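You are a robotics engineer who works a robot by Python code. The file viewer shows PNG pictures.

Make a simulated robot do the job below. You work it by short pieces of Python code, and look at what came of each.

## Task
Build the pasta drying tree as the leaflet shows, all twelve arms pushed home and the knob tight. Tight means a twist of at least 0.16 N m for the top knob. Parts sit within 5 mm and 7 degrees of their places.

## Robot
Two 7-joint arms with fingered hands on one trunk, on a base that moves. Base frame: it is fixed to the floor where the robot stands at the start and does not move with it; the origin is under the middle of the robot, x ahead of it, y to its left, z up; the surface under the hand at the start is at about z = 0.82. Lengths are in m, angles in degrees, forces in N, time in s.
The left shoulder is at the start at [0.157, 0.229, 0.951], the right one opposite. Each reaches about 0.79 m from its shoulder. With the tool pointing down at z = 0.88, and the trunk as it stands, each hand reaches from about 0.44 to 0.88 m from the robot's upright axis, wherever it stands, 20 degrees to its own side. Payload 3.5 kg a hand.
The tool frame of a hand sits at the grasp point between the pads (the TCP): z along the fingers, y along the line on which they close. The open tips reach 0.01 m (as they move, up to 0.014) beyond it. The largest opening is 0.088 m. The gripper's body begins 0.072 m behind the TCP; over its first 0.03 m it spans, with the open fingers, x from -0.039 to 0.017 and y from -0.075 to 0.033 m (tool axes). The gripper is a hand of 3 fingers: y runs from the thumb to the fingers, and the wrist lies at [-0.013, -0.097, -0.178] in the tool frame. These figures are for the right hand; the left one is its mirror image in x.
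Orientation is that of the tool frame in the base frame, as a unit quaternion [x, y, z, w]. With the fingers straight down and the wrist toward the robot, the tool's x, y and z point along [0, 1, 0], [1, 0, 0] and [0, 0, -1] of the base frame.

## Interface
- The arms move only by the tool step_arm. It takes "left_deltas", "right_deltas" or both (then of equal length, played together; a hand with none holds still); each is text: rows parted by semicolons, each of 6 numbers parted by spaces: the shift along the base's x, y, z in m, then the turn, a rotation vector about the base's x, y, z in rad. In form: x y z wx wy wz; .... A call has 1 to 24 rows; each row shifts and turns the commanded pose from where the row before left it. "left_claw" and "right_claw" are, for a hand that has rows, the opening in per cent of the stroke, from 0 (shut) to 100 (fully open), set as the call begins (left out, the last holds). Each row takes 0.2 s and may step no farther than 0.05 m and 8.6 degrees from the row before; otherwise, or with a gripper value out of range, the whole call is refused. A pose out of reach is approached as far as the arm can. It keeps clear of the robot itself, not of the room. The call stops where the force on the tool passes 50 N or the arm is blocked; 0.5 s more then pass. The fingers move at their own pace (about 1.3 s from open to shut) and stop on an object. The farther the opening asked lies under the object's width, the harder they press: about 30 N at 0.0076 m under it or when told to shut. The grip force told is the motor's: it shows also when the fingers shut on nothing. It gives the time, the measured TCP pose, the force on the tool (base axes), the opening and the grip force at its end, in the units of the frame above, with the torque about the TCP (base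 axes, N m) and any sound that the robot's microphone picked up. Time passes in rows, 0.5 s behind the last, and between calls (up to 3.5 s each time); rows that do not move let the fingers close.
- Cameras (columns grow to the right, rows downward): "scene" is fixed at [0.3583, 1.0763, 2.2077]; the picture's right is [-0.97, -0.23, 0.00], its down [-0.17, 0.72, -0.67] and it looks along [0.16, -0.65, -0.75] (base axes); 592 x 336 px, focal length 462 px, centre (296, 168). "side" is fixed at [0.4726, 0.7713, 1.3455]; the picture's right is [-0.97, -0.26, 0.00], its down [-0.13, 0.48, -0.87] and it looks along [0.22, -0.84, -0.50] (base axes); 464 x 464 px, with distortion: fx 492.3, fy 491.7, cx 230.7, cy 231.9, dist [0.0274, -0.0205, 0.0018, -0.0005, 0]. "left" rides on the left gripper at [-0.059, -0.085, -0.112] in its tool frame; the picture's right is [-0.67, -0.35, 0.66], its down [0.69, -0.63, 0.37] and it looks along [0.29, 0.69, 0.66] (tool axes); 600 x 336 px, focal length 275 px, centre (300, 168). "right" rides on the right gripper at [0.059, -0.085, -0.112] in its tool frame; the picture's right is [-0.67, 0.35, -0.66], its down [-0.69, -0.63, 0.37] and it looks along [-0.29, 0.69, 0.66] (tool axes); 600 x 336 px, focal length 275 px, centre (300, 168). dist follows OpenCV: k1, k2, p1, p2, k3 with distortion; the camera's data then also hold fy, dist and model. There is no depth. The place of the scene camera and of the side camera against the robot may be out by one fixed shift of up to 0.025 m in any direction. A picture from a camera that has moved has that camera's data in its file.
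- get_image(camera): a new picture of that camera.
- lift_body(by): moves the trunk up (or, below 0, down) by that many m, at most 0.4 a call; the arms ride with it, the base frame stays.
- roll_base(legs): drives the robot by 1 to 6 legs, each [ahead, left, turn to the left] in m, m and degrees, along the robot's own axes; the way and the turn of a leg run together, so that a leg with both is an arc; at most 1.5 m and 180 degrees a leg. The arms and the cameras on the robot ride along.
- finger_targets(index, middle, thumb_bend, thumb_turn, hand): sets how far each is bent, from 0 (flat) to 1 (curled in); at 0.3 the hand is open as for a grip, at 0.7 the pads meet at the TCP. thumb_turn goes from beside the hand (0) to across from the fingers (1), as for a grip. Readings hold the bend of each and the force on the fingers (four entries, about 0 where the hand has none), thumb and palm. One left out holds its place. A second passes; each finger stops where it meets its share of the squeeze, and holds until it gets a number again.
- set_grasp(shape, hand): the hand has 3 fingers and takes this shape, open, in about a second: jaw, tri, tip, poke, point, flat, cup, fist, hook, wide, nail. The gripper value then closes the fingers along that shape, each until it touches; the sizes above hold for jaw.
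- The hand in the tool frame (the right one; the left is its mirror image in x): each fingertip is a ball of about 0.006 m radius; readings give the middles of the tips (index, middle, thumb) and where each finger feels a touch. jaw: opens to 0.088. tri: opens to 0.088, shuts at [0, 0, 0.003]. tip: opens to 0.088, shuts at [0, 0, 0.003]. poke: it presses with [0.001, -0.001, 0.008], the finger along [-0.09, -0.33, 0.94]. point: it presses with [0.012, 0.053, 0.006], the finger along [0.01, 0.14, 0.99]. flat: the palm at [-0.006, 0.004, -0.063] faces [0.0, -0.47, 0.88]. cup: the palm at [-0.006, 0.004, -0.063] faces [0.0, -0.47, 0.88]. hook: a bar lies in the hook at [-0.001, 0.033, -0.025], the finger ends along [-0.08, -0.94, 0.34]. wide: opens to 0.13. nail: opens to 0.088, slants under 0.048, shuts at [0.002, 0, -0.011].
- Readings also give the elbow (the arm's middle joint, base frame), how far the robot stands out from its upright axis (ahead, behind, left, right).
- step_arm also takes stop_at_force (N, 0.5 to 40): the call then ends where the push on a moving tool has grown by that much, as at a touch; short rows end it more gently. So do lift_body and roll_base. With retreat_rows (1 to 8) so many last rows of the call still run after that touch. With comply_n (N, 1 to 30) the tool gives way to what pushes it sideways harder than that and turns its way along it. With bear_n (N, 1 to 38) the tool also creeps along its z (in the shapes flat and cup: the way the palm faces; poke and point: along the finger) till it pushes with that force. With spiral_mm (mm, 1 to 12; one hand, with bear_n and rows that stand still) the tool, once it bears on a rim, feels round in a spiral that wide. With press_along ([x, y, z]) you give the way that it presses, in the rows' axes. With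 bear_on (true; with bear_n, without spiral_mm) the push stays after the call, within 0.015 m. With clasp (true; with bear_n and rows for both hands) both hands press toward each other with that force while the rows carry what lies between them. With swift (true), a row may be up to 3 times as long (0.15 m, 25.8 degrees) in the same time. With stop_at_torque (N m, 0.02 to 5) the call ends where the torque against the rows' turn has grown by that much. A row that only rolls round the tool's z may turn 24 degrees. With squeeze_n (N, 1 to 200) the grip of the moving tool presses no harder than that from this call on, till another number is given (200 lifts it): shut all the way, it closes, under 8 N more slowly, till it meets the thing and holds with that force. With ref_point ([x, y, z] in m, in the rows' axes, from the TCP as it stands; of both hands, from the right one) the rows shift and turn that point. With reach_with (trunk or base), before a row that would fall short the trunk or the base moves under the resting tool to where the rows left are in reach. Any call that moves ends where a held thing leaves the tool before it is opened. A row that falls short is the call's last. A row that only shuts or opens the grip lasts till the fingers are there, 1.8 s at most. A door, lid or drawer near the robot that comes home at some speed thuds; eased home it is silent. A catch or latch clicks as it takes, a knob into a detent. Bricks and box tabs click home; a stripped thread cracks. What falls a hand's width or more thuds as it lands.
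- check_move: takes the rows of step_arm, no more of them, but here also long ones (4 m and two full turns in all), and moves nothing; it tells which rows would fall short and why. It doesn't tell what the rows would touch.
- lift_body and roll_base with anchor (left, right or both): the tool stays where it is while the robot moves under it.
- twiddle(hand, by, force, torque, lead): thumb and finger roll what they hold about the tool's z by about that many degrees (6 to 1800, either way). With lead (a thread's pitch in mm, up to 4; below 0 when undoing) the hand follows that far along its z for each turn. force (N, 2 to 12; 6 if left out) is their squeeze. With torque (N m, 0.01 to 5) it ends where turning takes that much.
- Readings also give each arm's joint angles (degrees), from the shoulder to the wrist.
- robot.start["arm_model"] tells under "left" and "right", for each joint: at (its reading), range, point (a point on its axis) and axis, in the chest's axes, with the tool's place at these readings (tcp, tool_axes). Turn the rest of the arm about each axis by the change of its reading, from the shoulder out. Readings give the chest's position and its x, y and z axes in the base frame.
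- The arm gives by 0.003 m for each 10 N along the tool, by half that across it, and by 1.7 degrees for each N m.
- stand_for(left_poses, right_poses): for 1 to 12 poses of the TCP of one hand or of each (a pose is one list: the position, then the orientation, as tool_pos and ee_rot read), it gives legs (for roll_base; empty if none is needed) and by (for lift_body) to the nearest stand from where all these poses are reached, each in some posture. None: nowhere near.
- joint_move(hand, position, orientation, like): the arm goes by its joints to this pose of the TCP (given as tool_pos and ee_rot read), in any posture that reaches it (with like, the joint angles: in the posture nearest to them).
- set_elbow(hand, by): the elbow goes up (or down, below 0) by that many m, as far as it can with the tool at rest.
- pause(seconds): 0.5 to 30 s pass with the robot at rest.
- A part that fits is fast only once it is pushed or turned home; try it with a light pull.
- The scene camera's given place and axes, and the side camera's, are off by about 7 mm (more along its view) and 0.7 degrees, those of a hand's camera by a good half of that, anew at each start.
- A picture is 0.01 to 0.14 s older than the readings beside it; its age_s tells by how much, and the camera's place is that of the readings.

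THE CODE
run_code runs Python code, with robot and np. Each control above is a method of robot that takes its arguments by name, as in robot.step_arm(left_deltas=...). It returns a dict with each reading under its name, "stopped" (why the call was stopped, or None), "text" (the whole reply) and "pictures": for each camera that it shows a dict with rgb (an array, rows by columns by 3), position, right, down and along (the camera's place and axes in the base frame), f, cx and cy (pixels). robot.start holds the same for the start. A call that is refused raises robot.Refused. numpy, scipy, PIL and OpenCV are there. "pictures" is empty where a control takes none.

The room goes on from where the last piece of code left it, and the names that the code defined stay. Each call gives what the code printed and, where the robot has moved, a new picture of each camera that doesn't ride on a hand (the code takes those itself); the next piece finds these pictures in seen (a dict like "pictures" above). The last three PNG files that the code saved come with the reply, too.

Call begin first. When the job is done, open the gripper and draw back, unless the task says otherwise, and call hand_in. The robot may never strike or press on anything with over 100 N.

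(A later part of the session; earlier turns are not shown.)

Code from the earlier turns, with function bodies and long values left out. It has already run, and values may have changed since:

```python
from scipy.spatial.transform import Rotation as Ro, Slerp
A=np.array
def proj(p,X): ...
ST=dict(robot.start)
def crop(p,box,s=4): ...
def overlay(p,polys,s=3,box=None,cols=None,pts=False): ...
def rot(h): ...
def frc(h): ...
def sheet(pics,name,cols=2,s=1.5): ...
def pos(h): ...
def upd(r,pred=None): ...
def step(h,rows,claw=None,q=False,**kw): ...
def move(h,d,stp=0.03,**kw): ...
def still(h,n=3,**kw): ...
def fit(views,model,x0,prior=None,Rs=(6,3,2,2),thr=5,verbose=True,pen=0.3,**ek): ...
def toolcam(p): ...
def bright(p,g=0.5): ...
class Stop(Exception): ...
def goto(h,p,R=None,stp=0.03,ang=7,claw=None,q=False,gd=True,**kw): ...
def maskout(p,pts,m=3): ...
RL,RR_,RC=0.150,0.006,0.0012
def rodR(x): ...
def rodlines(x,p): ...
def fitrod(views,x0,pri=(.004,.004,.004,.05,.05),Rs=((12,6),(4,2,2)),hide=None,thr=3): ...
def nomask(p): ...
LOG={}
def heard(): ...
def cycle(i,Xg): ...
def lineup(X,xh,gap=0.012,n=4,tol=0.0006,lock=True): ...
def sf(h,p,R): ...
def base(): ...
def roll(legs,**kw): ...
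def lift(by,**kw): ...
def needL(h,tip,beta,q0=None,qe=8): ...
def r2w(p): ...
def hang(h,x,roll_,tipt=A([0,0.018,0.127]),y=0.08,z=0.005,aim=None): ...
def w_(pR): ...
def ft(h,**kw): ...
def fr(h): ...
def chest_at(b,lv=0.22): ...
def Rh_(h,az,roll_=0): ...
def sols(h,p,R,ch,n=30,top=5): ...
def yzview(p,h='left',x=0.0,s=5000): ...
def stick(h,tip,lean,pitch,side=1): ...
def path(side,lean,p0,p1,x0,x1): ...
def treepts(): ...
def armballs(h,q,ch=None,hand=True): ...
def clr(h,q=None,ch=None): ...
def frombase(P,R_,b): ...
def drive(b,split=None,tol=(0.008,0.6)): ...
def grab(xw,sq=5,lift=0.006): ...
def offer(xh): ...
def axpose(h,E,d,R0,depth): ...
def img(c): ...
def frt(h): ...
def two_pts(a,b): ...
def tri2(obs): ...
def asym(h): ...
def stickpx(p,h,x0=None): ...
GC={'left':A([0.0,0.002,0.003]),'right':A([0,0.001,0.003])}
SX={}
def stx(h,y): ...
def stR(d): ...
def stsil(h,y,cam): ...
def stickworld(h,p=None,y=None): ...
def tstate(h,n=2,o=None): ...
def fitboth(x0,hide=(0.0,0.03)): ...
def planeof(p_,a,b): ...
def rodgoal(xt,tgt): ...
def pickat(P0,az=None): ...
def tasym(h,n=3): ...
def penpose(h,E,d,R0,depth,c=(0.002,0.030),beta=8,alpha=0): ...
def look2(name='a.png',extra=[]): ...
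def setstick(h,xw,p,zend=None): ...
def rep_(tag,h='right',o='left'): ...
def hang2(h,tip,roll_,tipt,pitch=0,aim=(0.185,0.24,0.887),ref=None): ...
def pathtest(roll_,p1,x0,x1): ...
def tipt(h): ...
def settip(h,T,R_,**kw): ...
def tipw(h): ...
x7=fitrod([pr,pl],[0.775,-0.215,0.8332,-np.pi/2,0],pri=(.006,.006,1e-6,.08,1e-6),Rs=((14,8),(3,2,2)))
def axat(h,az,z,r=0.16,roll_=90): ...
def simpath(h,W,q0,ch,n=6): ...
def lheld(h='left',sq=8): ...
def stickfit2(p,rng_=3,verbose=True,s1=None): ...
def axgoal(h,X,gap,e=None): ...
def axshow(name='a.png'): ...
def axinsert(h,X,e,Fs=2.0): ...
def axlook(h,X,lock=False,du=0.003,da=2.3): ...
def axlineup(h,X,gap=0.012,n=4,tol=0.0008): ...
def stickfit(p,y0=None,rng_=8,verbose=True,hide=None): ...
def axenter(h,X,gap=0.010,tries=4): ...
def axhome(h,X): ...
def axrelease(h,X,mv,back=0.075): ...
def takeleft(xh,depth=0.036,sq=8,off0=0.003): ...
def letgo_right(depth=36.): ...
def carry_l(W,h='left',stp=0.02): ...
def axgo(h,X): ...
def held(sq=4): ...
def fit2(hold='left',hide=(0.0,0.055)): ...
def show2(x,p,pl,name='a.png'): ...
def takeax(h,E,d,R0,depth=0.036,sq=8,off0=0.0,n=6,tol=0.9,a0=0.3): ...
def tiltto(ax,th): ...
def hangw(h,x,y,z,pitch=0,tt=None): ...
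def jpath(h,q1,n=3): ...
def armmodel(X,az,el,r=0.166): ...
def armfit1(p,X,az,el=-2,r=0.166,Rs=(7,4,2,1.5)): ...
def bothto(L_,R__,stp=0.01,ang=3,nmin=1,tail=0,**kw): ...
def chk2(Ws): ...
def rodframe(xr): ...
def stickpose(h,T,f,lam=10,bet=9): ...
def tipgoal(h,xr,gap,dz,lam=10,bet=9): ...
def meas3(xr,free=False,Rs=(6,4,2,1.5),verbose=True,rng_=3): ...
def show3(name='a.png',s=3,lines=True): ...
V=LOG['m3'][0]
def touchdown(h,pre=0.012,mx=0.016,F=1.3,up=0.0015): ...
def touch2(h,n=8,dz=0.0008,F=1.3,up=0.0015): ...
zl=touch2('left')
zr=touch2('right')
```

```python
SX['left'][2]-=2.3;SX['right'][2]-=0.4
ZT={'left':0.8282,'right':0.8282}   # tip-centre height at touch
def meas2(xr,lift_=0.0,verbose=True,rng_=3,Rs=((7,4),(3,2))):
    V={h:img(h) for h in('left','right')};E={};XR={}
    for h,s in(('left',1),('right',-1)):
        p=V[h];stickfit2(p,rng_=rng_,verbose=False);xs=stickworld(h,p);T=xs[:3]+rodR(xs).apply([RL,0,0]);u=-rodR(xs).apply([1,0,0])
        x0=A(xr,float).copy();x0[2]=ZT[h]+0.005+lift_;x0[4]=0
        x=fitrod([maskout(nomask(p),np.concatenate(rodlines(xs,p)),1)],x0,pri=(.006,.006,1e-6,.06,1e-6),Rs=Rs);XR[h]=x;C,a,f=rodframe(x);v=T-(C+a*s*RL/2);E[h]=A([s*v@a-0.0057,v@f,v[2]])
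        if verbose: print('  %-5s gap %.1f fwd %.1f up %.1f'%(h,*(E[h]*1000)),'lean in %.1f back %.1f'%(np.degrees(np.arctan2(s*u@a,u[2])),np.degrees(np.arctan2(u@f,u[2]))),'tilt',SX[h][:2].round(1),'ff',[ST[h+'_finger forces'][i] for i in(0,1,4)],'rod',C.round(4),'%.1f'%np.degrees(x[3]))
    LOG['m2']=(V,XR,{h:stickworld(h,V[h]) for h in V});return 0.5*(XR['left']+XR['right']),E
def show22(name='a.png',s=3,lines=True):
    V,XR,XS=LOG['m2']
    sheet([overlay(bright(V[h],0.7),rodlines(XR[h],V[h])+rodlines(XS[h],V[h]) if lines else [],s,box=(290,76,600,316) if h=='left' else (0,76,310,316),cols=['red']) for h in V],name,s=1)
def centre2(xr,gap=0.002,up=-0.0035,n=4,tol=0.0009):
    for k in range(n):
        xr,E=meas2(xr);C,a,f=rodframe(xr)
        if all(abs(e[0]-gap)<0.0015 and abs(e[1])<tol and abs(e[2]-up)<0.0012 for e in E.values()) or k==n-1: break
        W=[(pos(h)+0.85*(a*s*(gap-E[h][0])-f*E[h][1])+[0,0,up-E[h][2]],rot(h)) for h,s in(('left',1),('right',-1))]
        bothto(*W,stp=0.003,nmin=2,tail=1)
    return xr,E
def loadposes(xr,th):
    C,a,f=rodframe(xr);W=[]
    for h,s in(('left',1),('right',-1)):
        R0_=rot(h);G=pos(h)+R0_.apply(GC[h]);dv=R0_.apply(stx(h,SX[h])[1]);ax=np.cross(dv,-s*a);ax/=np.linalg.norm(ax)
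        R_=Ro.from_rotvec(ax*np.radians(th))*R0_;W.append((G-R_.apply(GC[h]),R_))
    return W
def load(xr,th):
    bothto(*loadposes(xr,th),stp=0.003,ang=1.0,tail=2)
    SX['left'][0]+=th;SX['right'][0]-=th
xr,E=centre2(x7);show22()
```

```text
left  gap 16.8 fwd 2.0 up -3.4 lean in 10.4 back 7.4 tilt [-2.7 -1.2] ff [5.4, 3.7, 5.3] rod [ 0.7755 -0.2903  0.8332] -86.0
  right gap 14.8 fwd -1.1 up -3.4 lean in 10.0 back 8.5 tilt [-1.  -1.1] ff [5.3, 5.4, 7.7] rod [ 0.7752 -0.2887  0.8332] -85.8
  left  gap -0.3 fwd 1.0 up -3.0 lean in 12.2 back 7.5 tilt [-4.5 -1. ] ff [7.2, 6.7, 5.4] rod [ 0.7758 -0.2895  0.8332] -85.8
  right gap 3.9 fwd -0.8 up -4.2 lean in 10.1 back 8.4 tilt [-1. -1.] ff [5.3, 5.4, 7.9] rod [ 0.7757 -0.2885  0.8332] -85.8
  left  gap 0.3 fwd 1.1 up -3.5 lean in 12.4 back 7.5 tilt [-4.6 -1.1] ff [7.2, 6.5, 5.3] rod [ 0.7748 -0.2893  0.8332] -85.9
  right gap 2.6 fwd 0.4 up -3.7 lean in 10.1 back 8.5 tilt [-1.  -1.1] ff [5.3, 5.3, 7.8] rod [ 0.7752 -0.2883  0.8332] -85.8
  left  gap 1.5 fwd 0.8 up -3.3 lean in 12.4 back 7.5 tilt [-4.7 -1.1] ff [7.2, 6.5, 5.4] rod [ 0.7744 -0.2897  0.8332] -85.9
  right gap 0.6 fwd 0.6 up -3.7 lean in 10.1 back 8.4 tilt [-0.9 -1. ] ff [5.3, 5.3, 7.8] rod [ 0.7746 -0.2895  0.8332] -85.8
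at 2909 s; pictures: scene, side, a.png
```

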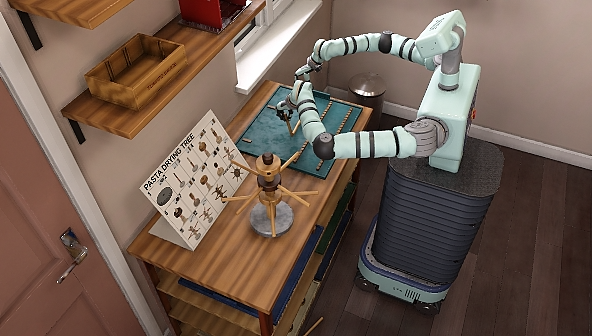

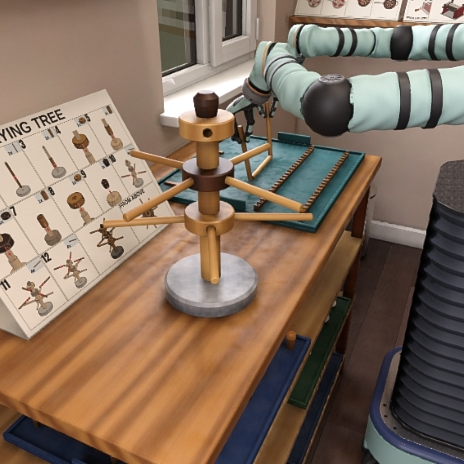

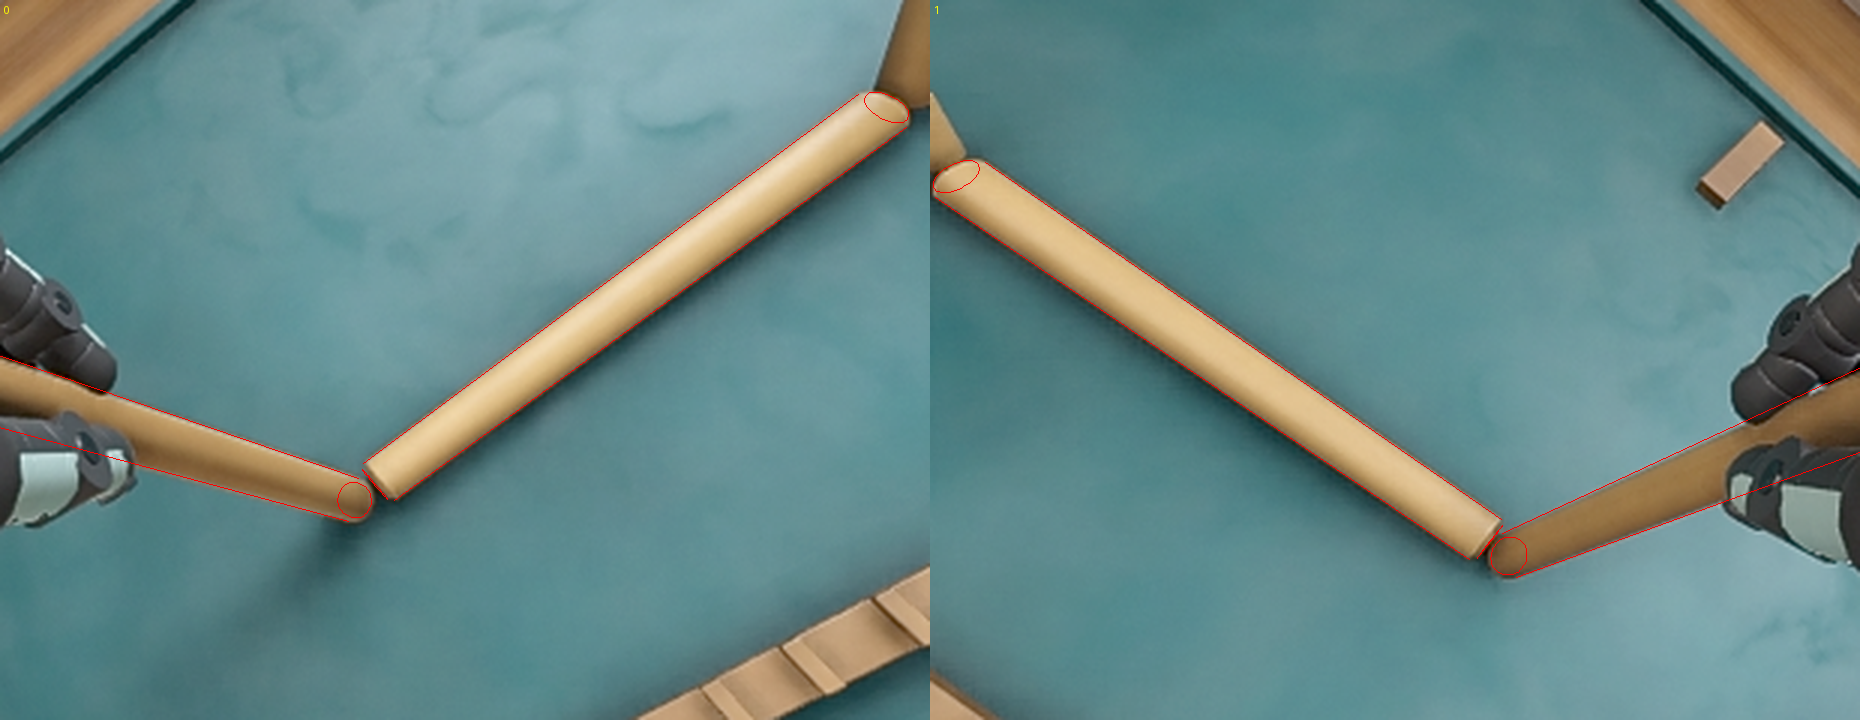

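```python
for th in(3.5,3.5,3.5):
    load(xr,th);xr,E=meas2(xr)
show22()
```

```text
left  gap -0.0 fwd -0.7 up -2.6 lean in 13.5 back 7.7 tilt [-2.6 -1.6] ff [7.1, 7.1, 5.5] rod [ 0.7746 -0.2896  0.8332] -86.6
  right gap -0.8 fwd 0.5 up -3.2 lean in 10.8 back 9.0 tilt [-3.5 -1.5] ff [5.7, 6.1, 7.6] rod [ 0.7741 -0.2891  0.8332] -86.4
  left  gap 0.9 fwd -1.4 up -2.1 lean in 13.9 back 10.0 tilt [ 0.7 -3.2] ff [7.2, 7.9, 6.3] rod [ 0.7733 -0.2915  0.8332] -85.4
  right gap 0.4 fwd 1.2 up -2.9 lean in 10.5 back 9.1 tilt [-7.8 -1.9] ff [6.3, 7.7, 8.2] rod [ 0.7719 -0.2887  0.8332] -85.4
  left  gap 1.7 fwd -2.5 up -0.4 lean in 11.1 back 16.7 tilt [ 5.8 -9.7] ff [5.4, 5.3, 6.5] rod [ 0.768  -0.2885  0.8332] -81.7
  right gap -9.9 fwd 0.9 up -2.3 lean in 12.7 back 7.8 tilt [-9.6 -1.9] ff [6.0, 7.6, 8.2] rod [ 0.7691 -0.2963  0.8332] -81.8
at 2913 s; pictures: scene, side, a.png
```

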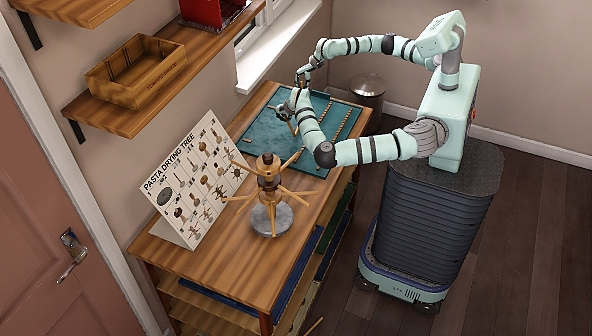

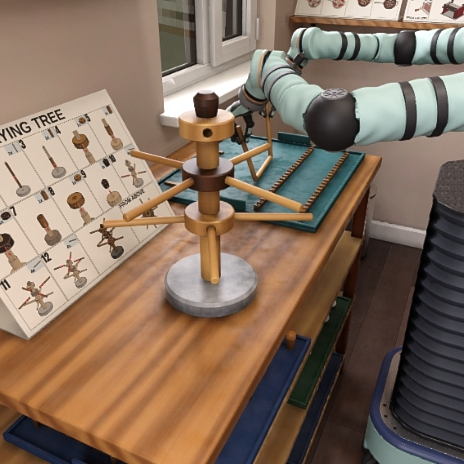

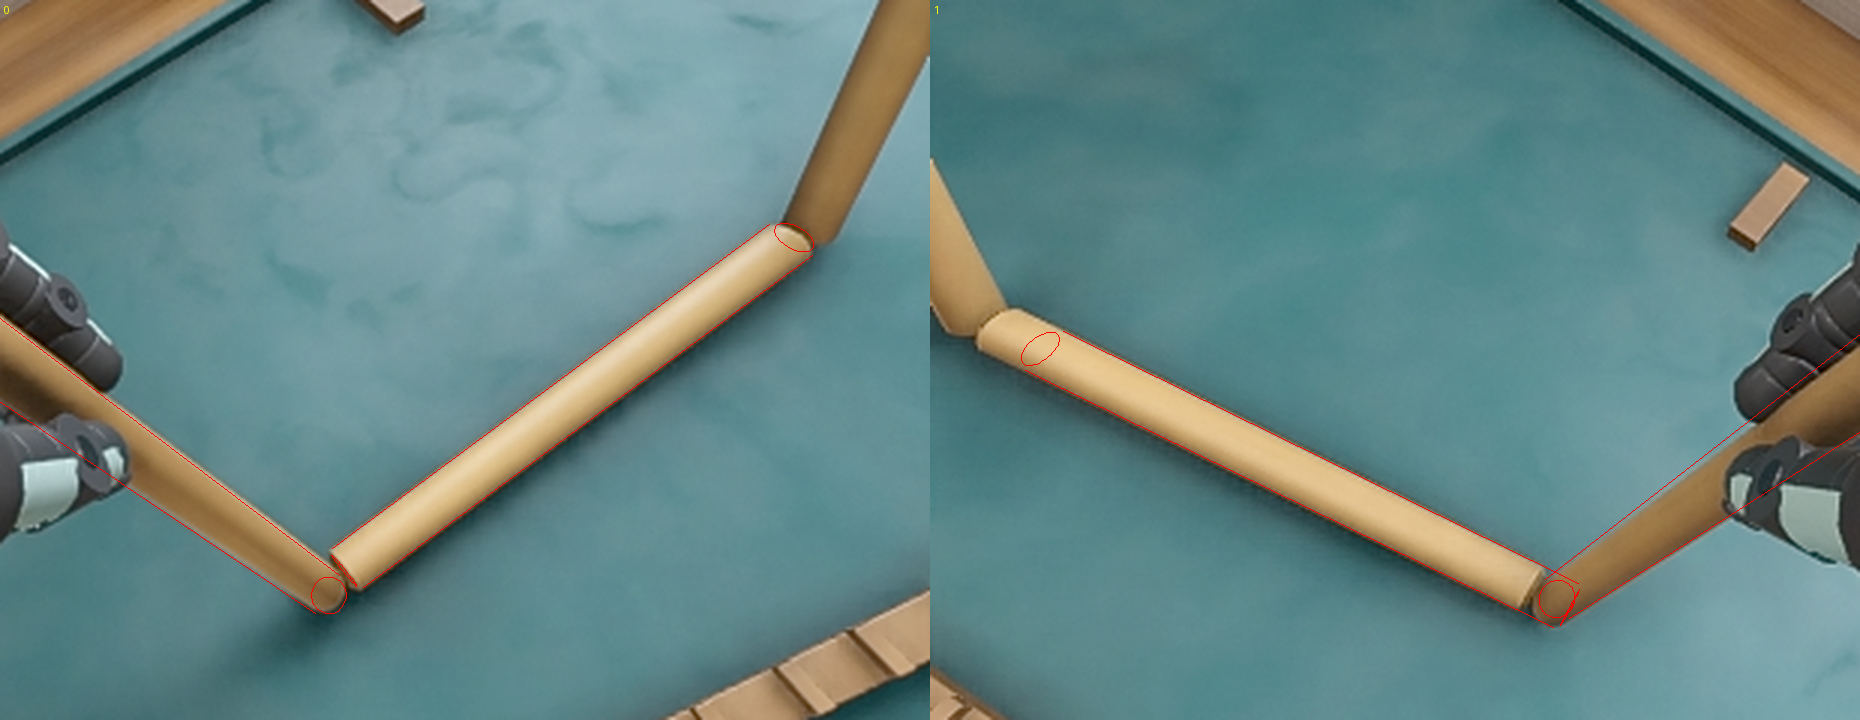

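```python
def up2(dz,stp=0.002,d=None):
    d=A([0,0,dz]) if d is None else A(d,float)
    return bothto((pos('left')+d,rot('left')),(pos('right')+d,rot('right')),stp=stp,tail=2)
def pic2(name='a.png',s=3):
    V={h:img(h) for h in('left','right')}
    for h in V: stickfit2(V[h],rng_=4);frt(h)
    I=[crop(bright(V[h],0.7),(290,76,600,316) if h=='left' else (0,76,310,316),s) for h in V]
    sheet(I,name,s=1);return I
up2(0.012);I=pic2()
```

```text
stick left tilt 6.7 -8.5 gy 5.0 tip [ 12.3 -11.9 116.3]
  left tips [[-7.1, 9.1, 3.0], [7.0, 6.7, 2.9], [0.1, -7.9, 2.5]] F [7.2, 7.4, 5.3] touch [[-4.4, 7.2, 3.5], [4.2, 5.2, 6.6], [-1.3, -3.9, 3.0]] open 0.0039 grip 6.8 Fw [-0.3  1.1  0.4]
  stick right tilt -9.4 -1.9 gy -1.0 tip [-17.7  -4.7 115.8]
  right tips [[6.7, 6.7, 3.2], [-7.6, 7.7, 2.5], [-0.8, -7.7, 1.4]] F [6.9, 8.2, 8.2] touch [[3.7, 4.8, 2.7], [-5.3, 6.3, 6.3], [-1.6, -3.9, 3.4]] open 0.0045 grip 9.1 Fw [-0.1 -0.5  1.2]
at 2915 s; pictures: scene, side, a.png
```

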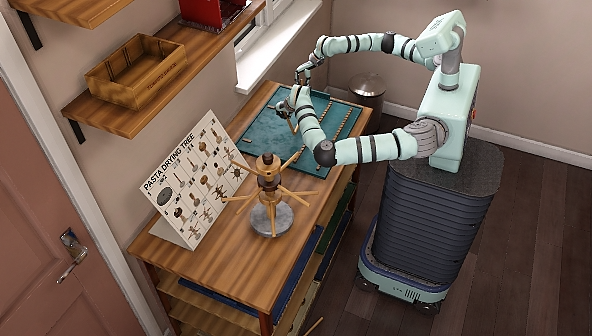

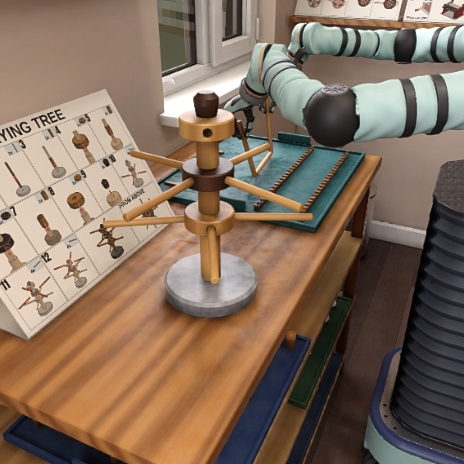

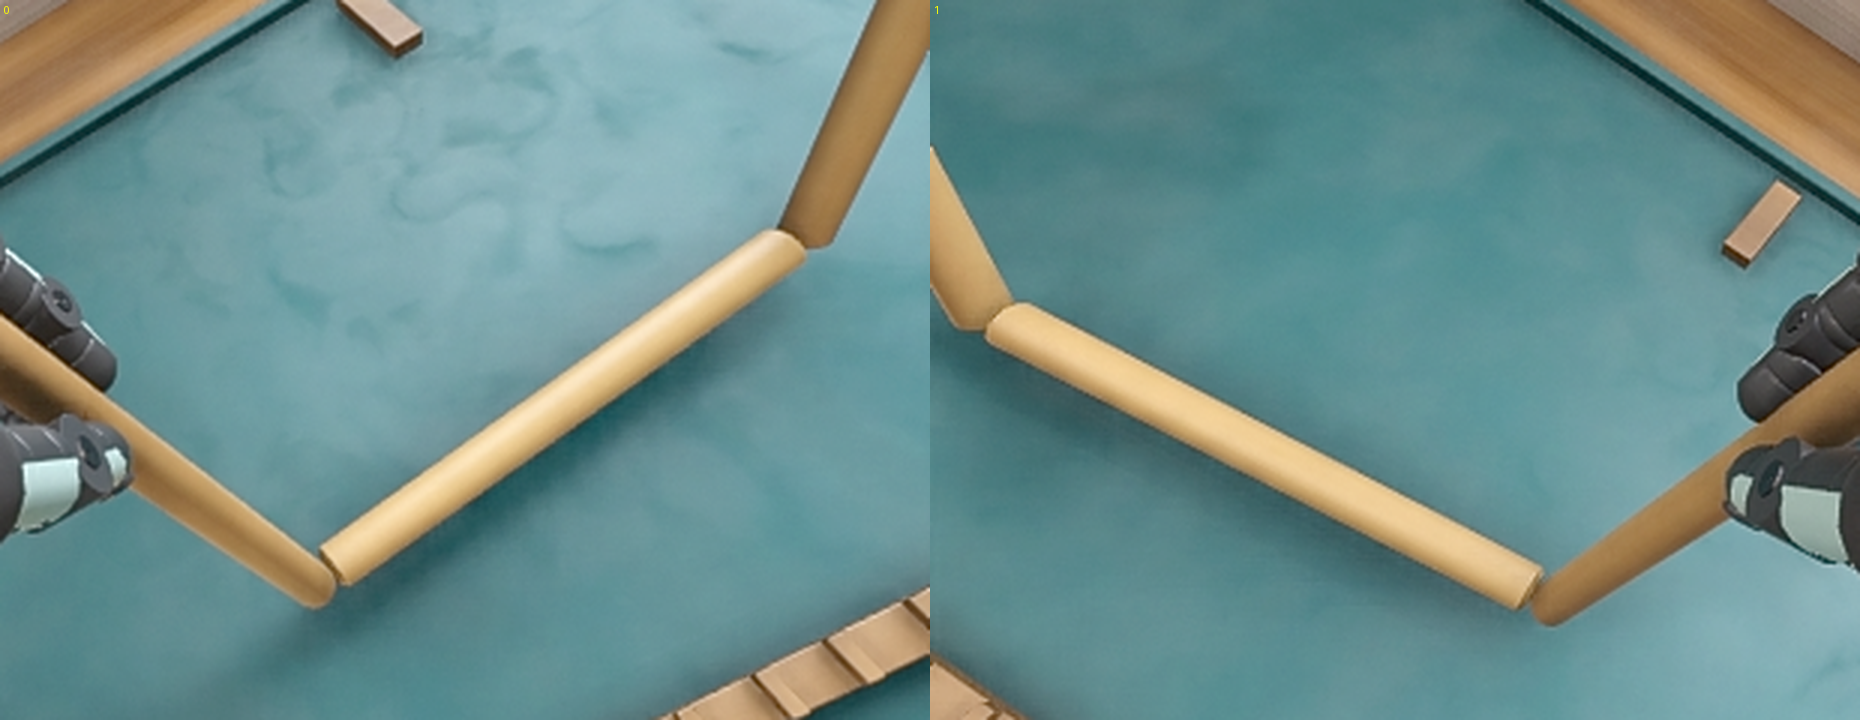

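```python
def ends2(s=4):
    I=[];o=[]
    for h in('left','right'):
        p=img(h);y,t=stickfit(p,rng_=4,verbose=False);c=proj(toolcam(p),[t])[0].astype(int);I.append(crop(bright(p,0.7),(c[0]-28,c[1]-28,c[0]+28,c[1]+18),s));o.append((y[:2].round(1).tolist(),[ST[h+'_finger forces'][i] for i in(0,1,4)]))
    print('  t %.0f'%ST['time'] if 'time' in ST else '',o,heard());return I
II=[]
for k in range(8):
    if k%2: up2(0,0.004,d=[0.012*(1 if k%4==1 else -1),0,0])
    upd(robot.pause(seconds=2.0));II+=ends2()
sheet(II,'a.png',cols=8,s=1)
```

```text
[([6.7, -7.7], [7.2, 7.5, 5.2]), ([-9.6, -2.8], [6.7, 8.4, 8.2])] []
 [([6.1, -7.6], [7.0, 7.1, 5.2]), ([-9.3, -2.7], [6.2, 8.1, 8.2])] []
 [([6.2, -7.5], [6.9, 7.1, 5.2]), ([-9.2, -2.9], [6.7, 8.0, 8.2])] []
 [([6.3, -7.6], [6.9, 7.1, 5.3]), ([-9.6, -2.9], [6.7, 8.0, 8.3])] []
 [([6.3, -7.6], [6.9, 7.1, 5.1]), ([-9.5, -2.9], [6.7, 8.0, 8.3])] []
 [([6.4, -7.6], [6.9, 7.1, 5.4]), ([-9.7, -3.0], [6.6, 8.0, 8.2])] []
 [([6.4, -7.6], [7.0, 7.1, 5.3]), ([-9.7, -3.0], [6.6, 8.1, 8.2])] []
 [([6.2, -7.6], [6.7, 7.0, 5.3]), ([-9.6, -3.0], [6.6, 7.9, 8.3])] []
at 2936 s; pictures: scene, side, a.png
```

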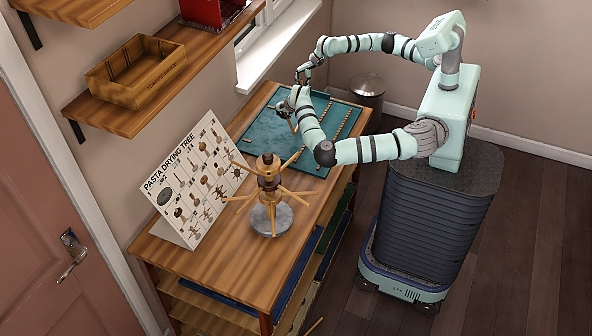

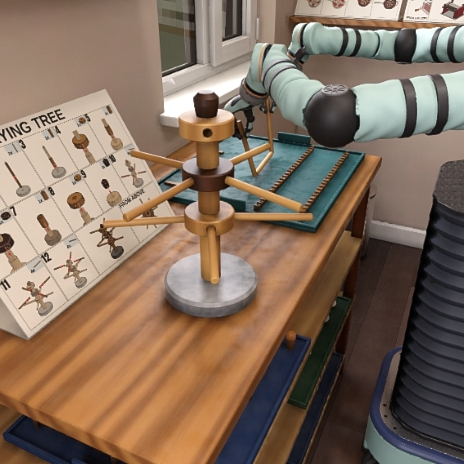

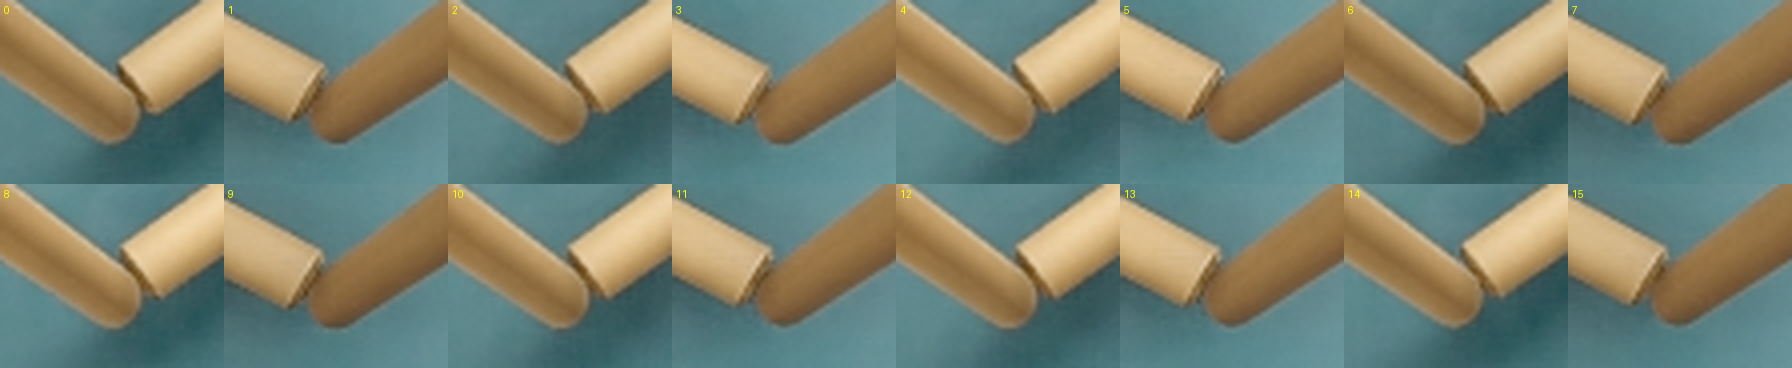

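```python
II=[];print(ST['trunk travel left (down, up)'])
lift(0.04);II+=ends2();print(tipw('left'),tipw('right'))
lift(-0.04);II+=ends2();print(tipw('left'),tipw('right'))
roll([[0.0,-0.08,0]]);II+=ends2()
roll([[0.0,0.08,0]]);II+=ends2();print(tipw('left'),tipw('right'))
sheet(II,'a.png',cols=8,s=1)
```

```text
[-0.218, 0.236]
trunk [-0.258, 0.196] [ 0.167 -0.289  1.182]  []
 [([6.3, -7.5], [6.7, 6.6, 5.3]), ([-10.0, -3.1], [6.5, 7.9, 8.2])] []
[ 0.7588 -0.2073  0.8814] [ 0.7776 -0.367   0.8819]
trunk [-0.218, 0.236] [ 0.179 -0.288  1.142]  []
 [([6.0, -7.5], [6.3, 6.0, 5.4]), ([-9.7, -3.1], [6.3, 7.8, 8.3])] []
[ 0.7567 -0.2068  0.8454] [ 0.7757 -0.3669  0.8454]
base [ 0.16  -0.369 -0.1  ]  []
 [([5.9, -7.5], [6.5, 6.1, 5.4]), ([-9.8, -3.1], [6.3, 7.6, 8.3])] []
base [ 0.163 -0.292  0.   ]  []
 [([6.0, -7.6], [6.3, 6.0, 5.5]), ([-9.8, -3.1], [6.3, 7.7, 8.4])] []
[ 0.7575 -0.2089  0.845 ] [ 0.7763 -0.3675  0.8433]
at 2943 s; pictures: scene, side, a.png
```

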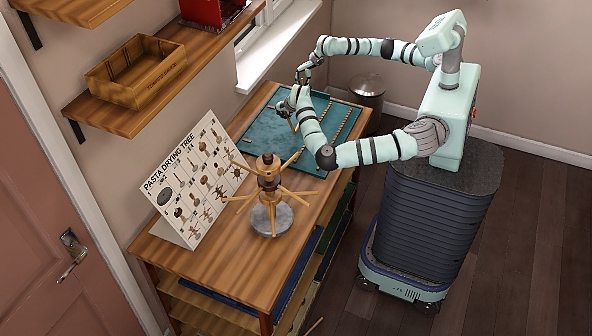

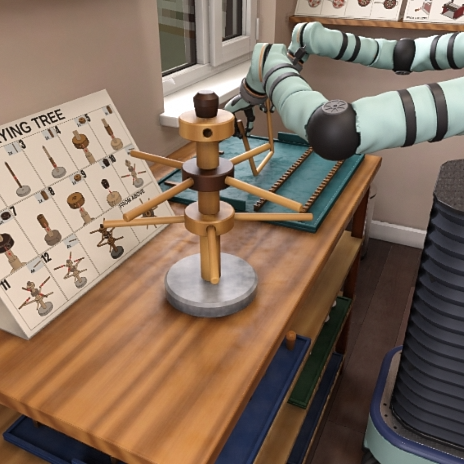

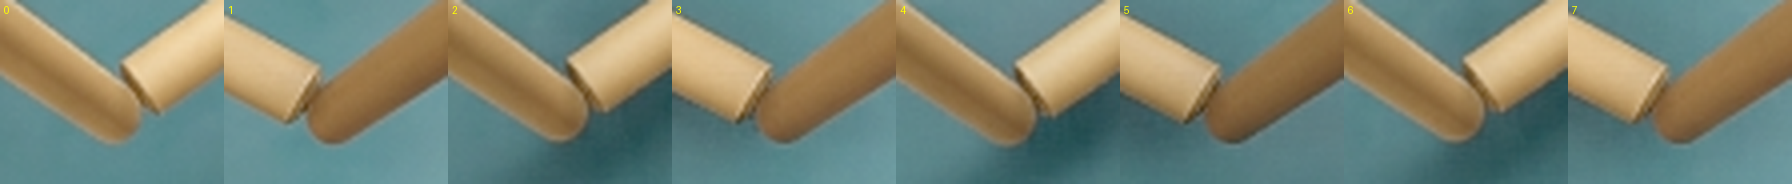

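```python
up2(-0.006);II=ends2();tot=10.5
xq=A(xr).copy()
for k in range(6):
    load(xq,-1.5);tot-=1.5;upd(robot.pause(seconds=1.0));print(tot);II+=ends2()
sheet(II,'a.png',cols=8,s=1)
```

```text
[([6.0, -7.6], [6.3, 6.0, 5.4]), ([-9.8, -3.2], [6.2, 7.6, 8.2])] []
9.0
 [([3.6, -7.2], [5.9, 5.0, 5.4]), ([-6.4, -2.9], [6.1, 7.3, 8.1])] []
7.5
 [([3.4, -7.2], [6.0, 4.9, 5.3]), ([-6.2, -2.9], [6.1, 7.3, 8.1])] []
6.0
 [([3.3, -7.2], [6.0, 4.8, 5.3]), ([-6.1, -2.9], [6.1, 7.3, 8.1])] []
4.5
 [([3.2, -7.2], [5.9, 4.9, 5.3]), ([-5.9, -2.9], [6.1, 7.1, 8.1])] []
3.0
 [([3.1, -7.1], [5.9, 4.9, 5.4]), ([-5.0, -2.3], [5.9, 7.6, 8.1])] []
1.5
 [([3.0, -7.0], [5.8, 4.8, 5.2]), ([-4.9, -2.6], [6.0, 7.4, 8.1])] []
at 2957 s; pictures: scene, side, a.png
```

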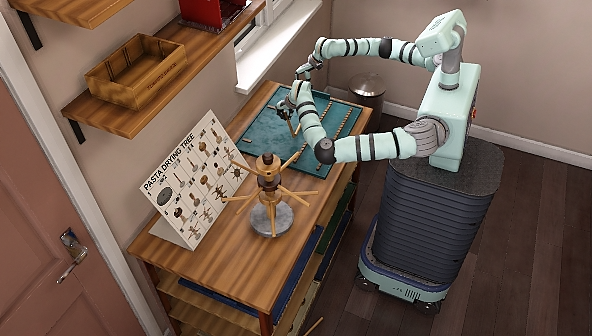

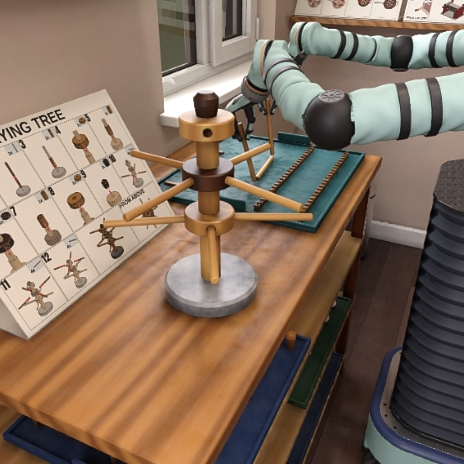

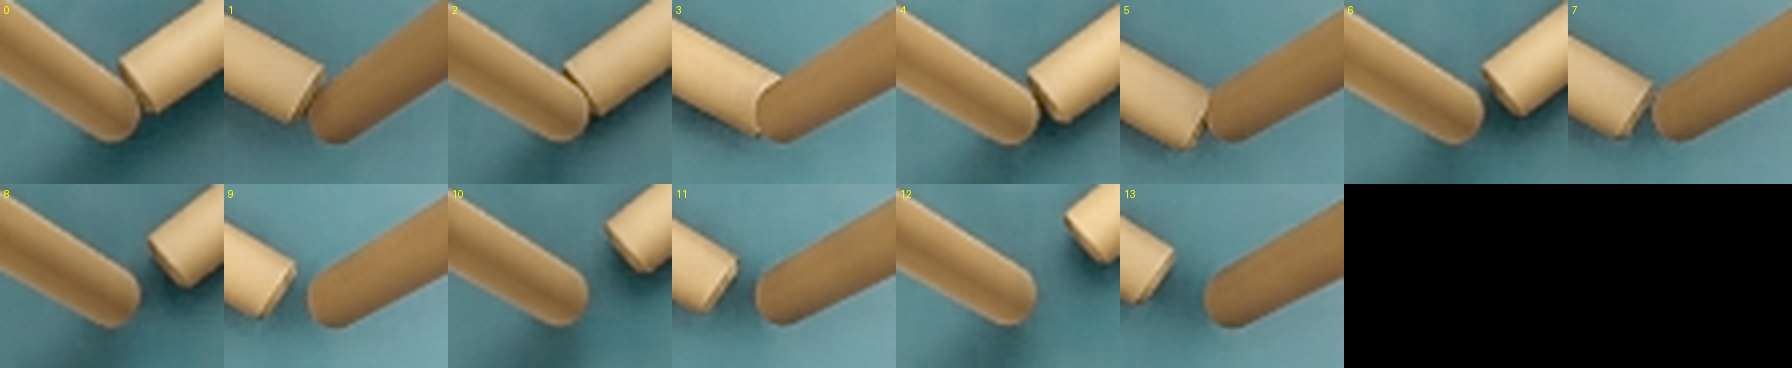

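```python
def stickfit3(p,rng_=3,verbose=True):
    """tilt and both offsets of the grip point free"""
    h=p['cam'];y,tip=stickfit(p,rng_=rng_,verbose=False);q=toolcam(p);q.pop('mask',None);cam=q['position'];s0=y[2]/1000+0.014
    nrm=np.cross(stx(h,y)[1],GC[h]-cam);nrm[2]=0;nrm/=np.linalg.norm(nrm)
    for it in range(2):
        P,T,s=stsil(h,y,cam);e=s>RL-0.002;k=np.r_[np.where(s>s0)[0],np.where(e)[0],np.where(e)[0]]
        b0,d0=stx(h,y);M0=stR(d0);Pl,Tl=(P[k]-b0)@M0,T[k]@M0
        def m(z,p_):
            b,d=stx(h,[*z[:2],y[2]]);M=stR(d);return b+nrm*z[2]/1000+Pl@M.T,Tl@M.T
        z=fit([q],m,np.r_[y[:2],0],prior=[4,4,2.0],Rs=(3.5,2.5,1.5) if it==0 else (2,1.5),verbose=False,thr=2)
        y[:2]=z[:2];GC[h]=GC[h]+nrm*z[2]/1000
    SX[h]=y
    if verbose: print('  stick',h,'tilt %.1f %.1f'%tuple(y[:2]),'grip',(GC[h][:2]*1000).round(1),'tip',(tipt(h)*1000).round(1))
    return y,tipt(h)
GC['left']=A([0,0.002,0.003]);GC['right']=A([0,0.002,0.003])
I=[]
for h in('right','left'):
    stickfit3(img(h));frt(h)
    for sq in(10.5,12):
        still(h,3,claw=0,squeeze_n=sq,q=True);still(h,5,q=True);p=img(h);stickfit3(p);frt(h)
    I.append(overlay(bright(p,0.7),rodlines(stickworld(h,p),p),4,box=(240,140,450,310) if h=='left' else (150,140,360,310),cols=['red']))
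sheet(I[::-1],'a.png',s=1)
```

```text
stick right tilt -3.7 -3.8 grip [-1.1  1.4] tip [ -8.5  -6.2 116.9]
  right tips [[6.7, 6.7, 3.2], [-6.9, 8.5, 3.0], [-0.2, -8.0, 1.4]] F [6.0, 7.4, 8.1] touch [[4.5, 5.3, 3.5], [-4.8, 5.7, 3.8], [-1.2, -4.5, 2.3]] open 0.0054 grip 9.1 Fw [-1.  -0.3 -0.1]
  stick right tilt -2.9 -3.5 grip [-0.7  1.6] tip [ -6.6  -5.3 117. ]
  right tips [[6.7, 6.7, 3.2], [-6.9, 8.5, 3.0], [-0.1, -7.1, 3.0]] F [6.6, 8.8, 9.7] touch [[4.3, 4.6, 2.9], [-3.6, 5.9, 5.9], [0.3, -3.6, 2.8]] open 0.0038 grip 10.0 Fw [ 0.1 -0.6  0.1]
  stick right tilt -3.2 -5.0 grip [-0.7  1.7] tip [ -7.1  -8.2 116.8]
  right tips [[8.5, 7.3, 3.2], [-6.9, 8.5, 3.0], [-0.1, -7.1, 3.0]] F [6.8, 9.1, 10.8] touch [[4.6, 4.8, 3.3], [-4.0, 5.5, 3.2], [0.2, -3.6, 3.1]] open 0.0039 grip 12.4 Fw [ 0.4 -0.4  0.1]
  stick left tilt 3.4 -5.9 grip [-1.7  3. ] tip [  5.1  -9.  117.5]
  left tips [[-7.1, 9.1, 3.0], [7.0, 6.7, 2.9], [0.0, -9.4, 2.1]] F [5.8, 4.8, 5.4] touch [[-4.5, 6.6, 2.3], [4.7, 4.8, 4.2], [-1.5, -3.5, 2.9]] open 0.0039 grip 6.2 Fw [ 0.2 -0.8  0.6]
  stick left tilt 2.7 -2.9 grip [-1.6  2.9] tip [  3.8  -3.  118.1]
  left tips [[-7.8, 8.3, 3.7], [8.6, 6.0, 3.4], [-0.3, -8.7, 3.0]] F [4.6, 2.5, 5.6] touch [[-4.6, 4.8, 3.2], [5.6, 3.4, 4.2], [-0.8, -4.7, 3.6]] open 0.0026 grip 7.2 Fw [ 0.   0.  -0.7]
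  stick left tilt 1.1 -3.3 grip [-1.6  2.9] tip [  0.6  -3.7 118.1]
  left tips [[-6.7, 7.8, 2.7], [8.6, 6.0, 3.4], [-0.3, -8.7, 3.0]] F [7.1, 4.4, 7.0] touch [[-5.5, 5.8, 3.2], [5.2, 3.7, 4.6], [-0.5, -3.9, 3.0]] open 0.0023 grip 8.7 Fw [ 1.1 -0.2  0.3]
at 2964 s; pictures: scene, side, a.png
```

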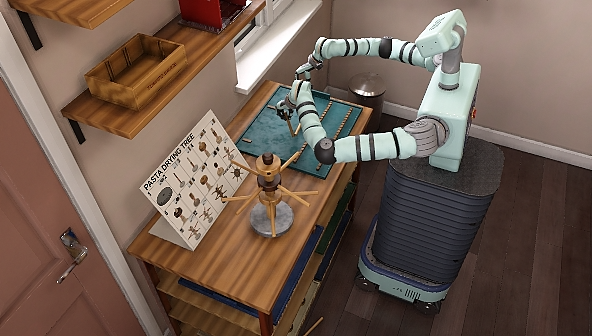

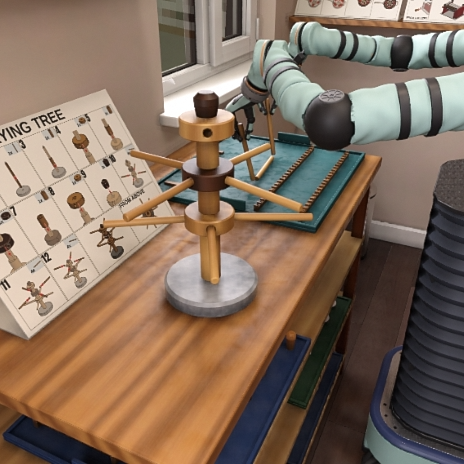

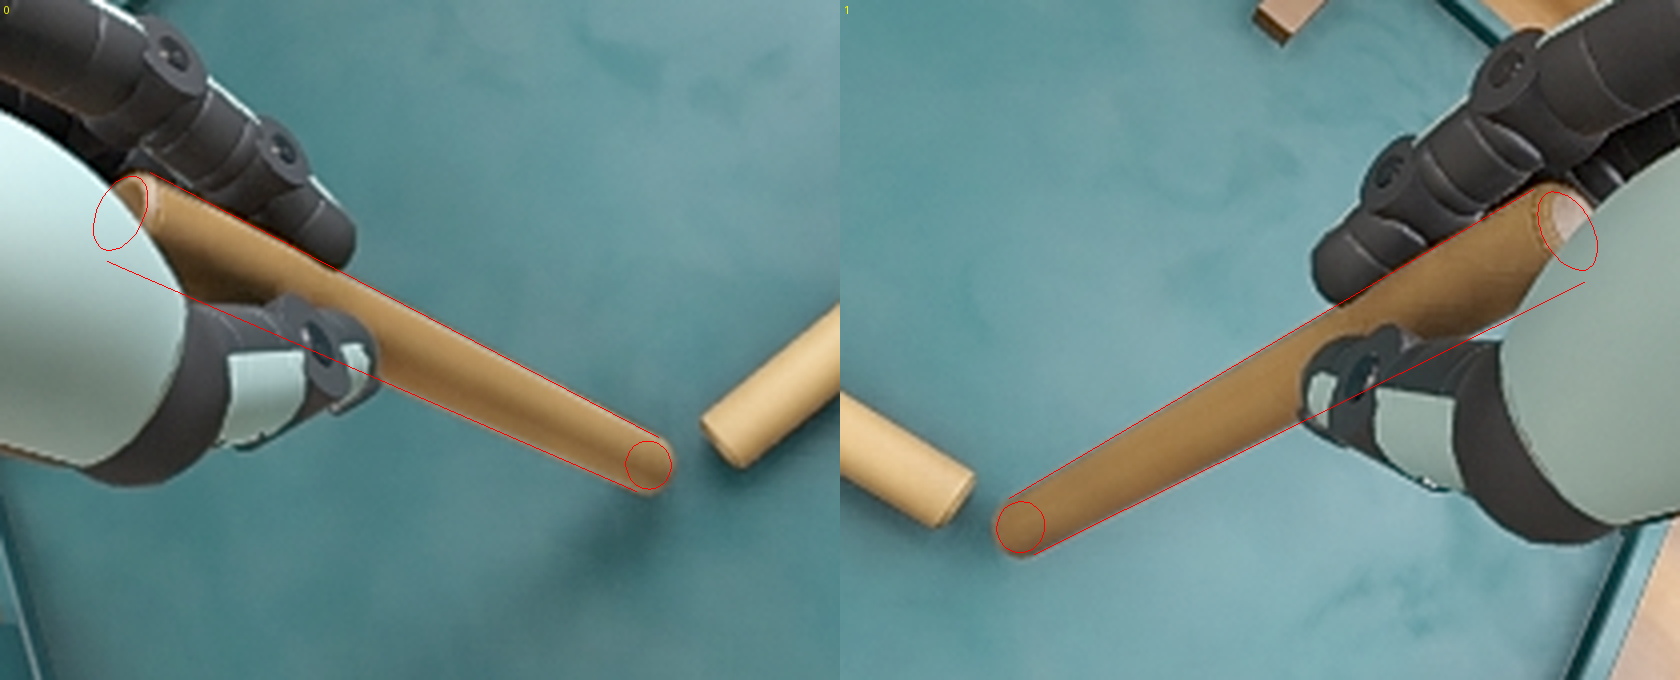

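```python
for sq in(13.5,15):
    still('left',3,claw=0,squeeze_n=sq,q=True);still('left',6,q=True);p=img('left');stickfit3(p);frt('left')
stickfit3(img('right'));frt('right')
```

```text
stick left tilt 0.6 -3.8 grip [-1.5  2.8] tip [ -0.3  -4.8 118.1]
  left tips [[-8.0, 8.1, 3.4], [8.6, 6.0, 3.4], [0.1, -7.8, 3.2]] F [7.0, 4.4, 8.0] touch [[-4.9, 4.5, 2.4], [5.7, 3.4, 4.8], [0.4, -3.7, 2.7]] open 0.0023 grip 9.1 Fw [-0.1  0.8  1.2]
  stick left tilt 1.5 -3.7 grip [-1.9  3. ] tip [  1.2  -4.5 118. ]
  left tips [[-8.5, 7.3, 3.5], [8.6, 6.0, 3.4], [0.1, -7.8, 3.2]] F [7.3, 3.5, 9.5] touch [[-6.8, 5.0, 3.1], [4.8, 3.7, 5.0], [-1.0, -4.2, 3.3]] open 0.0013 grip 10.9 Fw [ 0.3  0.3 -0.5]
  stick right tilt -3.8 -4.4 grip [-1.3  1.3] tip [ -8.9  -7.5 116.8]
  right tips [[6.7, 6.8, 3.4], [-7.4, 7.9, 2.9], [-2.5, -8.1, 1.7]] F [6.1, 9.7, 10.2] touch [[3.9, 4.4, 3.0], [-4.0, 5.4, 3.5], [-0.4, -5.6, 3.0]] open 0.0046 grip 11.6 Fw [-0.5  0.3 -1.1]
at 2968 s; pictures: scene, side
```

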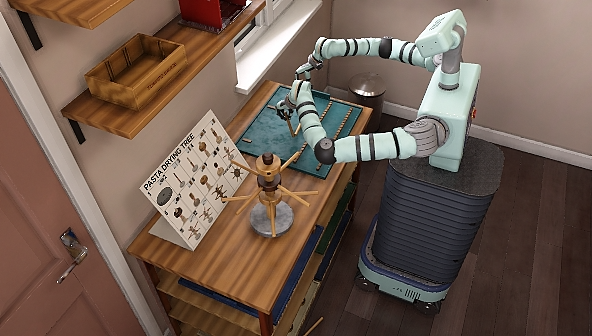

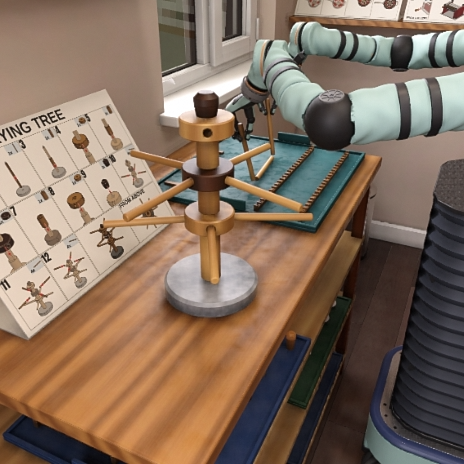

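```python
stickfit2=stickfit3
up2(0.008);xr=A([0.77,-0.214,0.8332,np.radians(-84),0])
xr,E=meas2(xr,Rs=((14,8),(4,2)))
bothto(tipgoal('left',xr,0.008,0.001),tipgoal('right',xr,0.008,0.001),stp=0.004,ang=1.5)
xr,E=centre2(xr);show22()
def tipstate(verbose=True,rng_=3):
    V={h:img(h) for h in('left','right')};T={}
    for h,p in V.items(): stickfit3(p,rng_=rng_,verbose=False);P0,R0_=p['tool'][h];T[h]=P0+R0_.apply(tipt(h))
    d=T['left']-T['right'];LOG['ts']=V
    if verbose: print('  tilts',SX['left'][:2].round(1),SX['right'][:2].round(1),'span %.1f yaw %.1f roll %.1f'%(np.linalg.norm(d)*1000,np.degrees(np.arctan2(-d[0],d[1]))-base()[2],np.degrees(np.arcsin(d[2]/np.linalg.norm(d)))),'mid',(0.5*(T['left']+T['right'])).round(4),'ff',[ST['left_finger forces'][i] for i in(0,1,4)],[ST['right_finger forces'][i] for i in(0,1,4)],heard())
    return T
def crops(s=4):
    I=[]
    for h,p in LOG['ts'].items(): c=proj(toolcam(p),[tipt(h)])[0].astype(int);I.append(crop(bright(p,0.7),(c[0]-28,c[1]-28,c[0]+28,c[1]+18),s))
    return I
T0=tipstate()
```

```text
left  gap 8.0 fwd -6.9 up 9.4 lean in 7.4 back 11.4 tilt [ 1.4 -3.8] ff [7.3, 3.6, 9.3] rod [ 0.7772 -0.2887  0.8332] -83.5
  right gap 8.1 fwd -8.3 up 11.3 lean in 9.2 back 10.0 tilt [-3.9 -3.7] ff [6.9, 9.1, 10.9] rod [ 0.7782 -0.2886  0.8332] -83.6
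  left  gap 7.9 fwd -1.1 up 1.9 lean in 10.2 back 9.1 tilt [ 1.4 -3.9] ff [7.4, 3.8, 9.5] rod [ 0.7786 -0.2885  0.8332] -83.4
  right gap 8.1 fwd 0.5 up 0.9 lean in 9.8 back 9.0 tilt [-3.8 -3.6] ff [6.9, 9.1, 10.9] rod [ 0.7769 -0.2887  0.8332] -83.3
  left  gap 2.0 fwd -0.8 up -3.5 lean in 9.9 back 9.2 tilt [ 1.7 -4. ] ff [7.8, 3.2, 9.4] rod [ 0.779  -0.2873  0.8332] -83.3
  right gap 3.2 fwd -0.1 up -3.7 lean in 9.8 back 9.1 tilt [-3.7 -3.7] ff [6.9, 8.9, 11.1] rod [ 0.7772 -0.2883  0.8332] -83.3
  tilts [ 1.6 -4. ] [-3.7 -3.7] span 167.5 yaw 6.3 roll 0.1 mid [ 0.7777 -0.2885  0.8296] ff [7.8, 3.2, 9.4] [6.9, 8.9, 11.1] []
at 2972 s; pictures: scene, side, a.png
```

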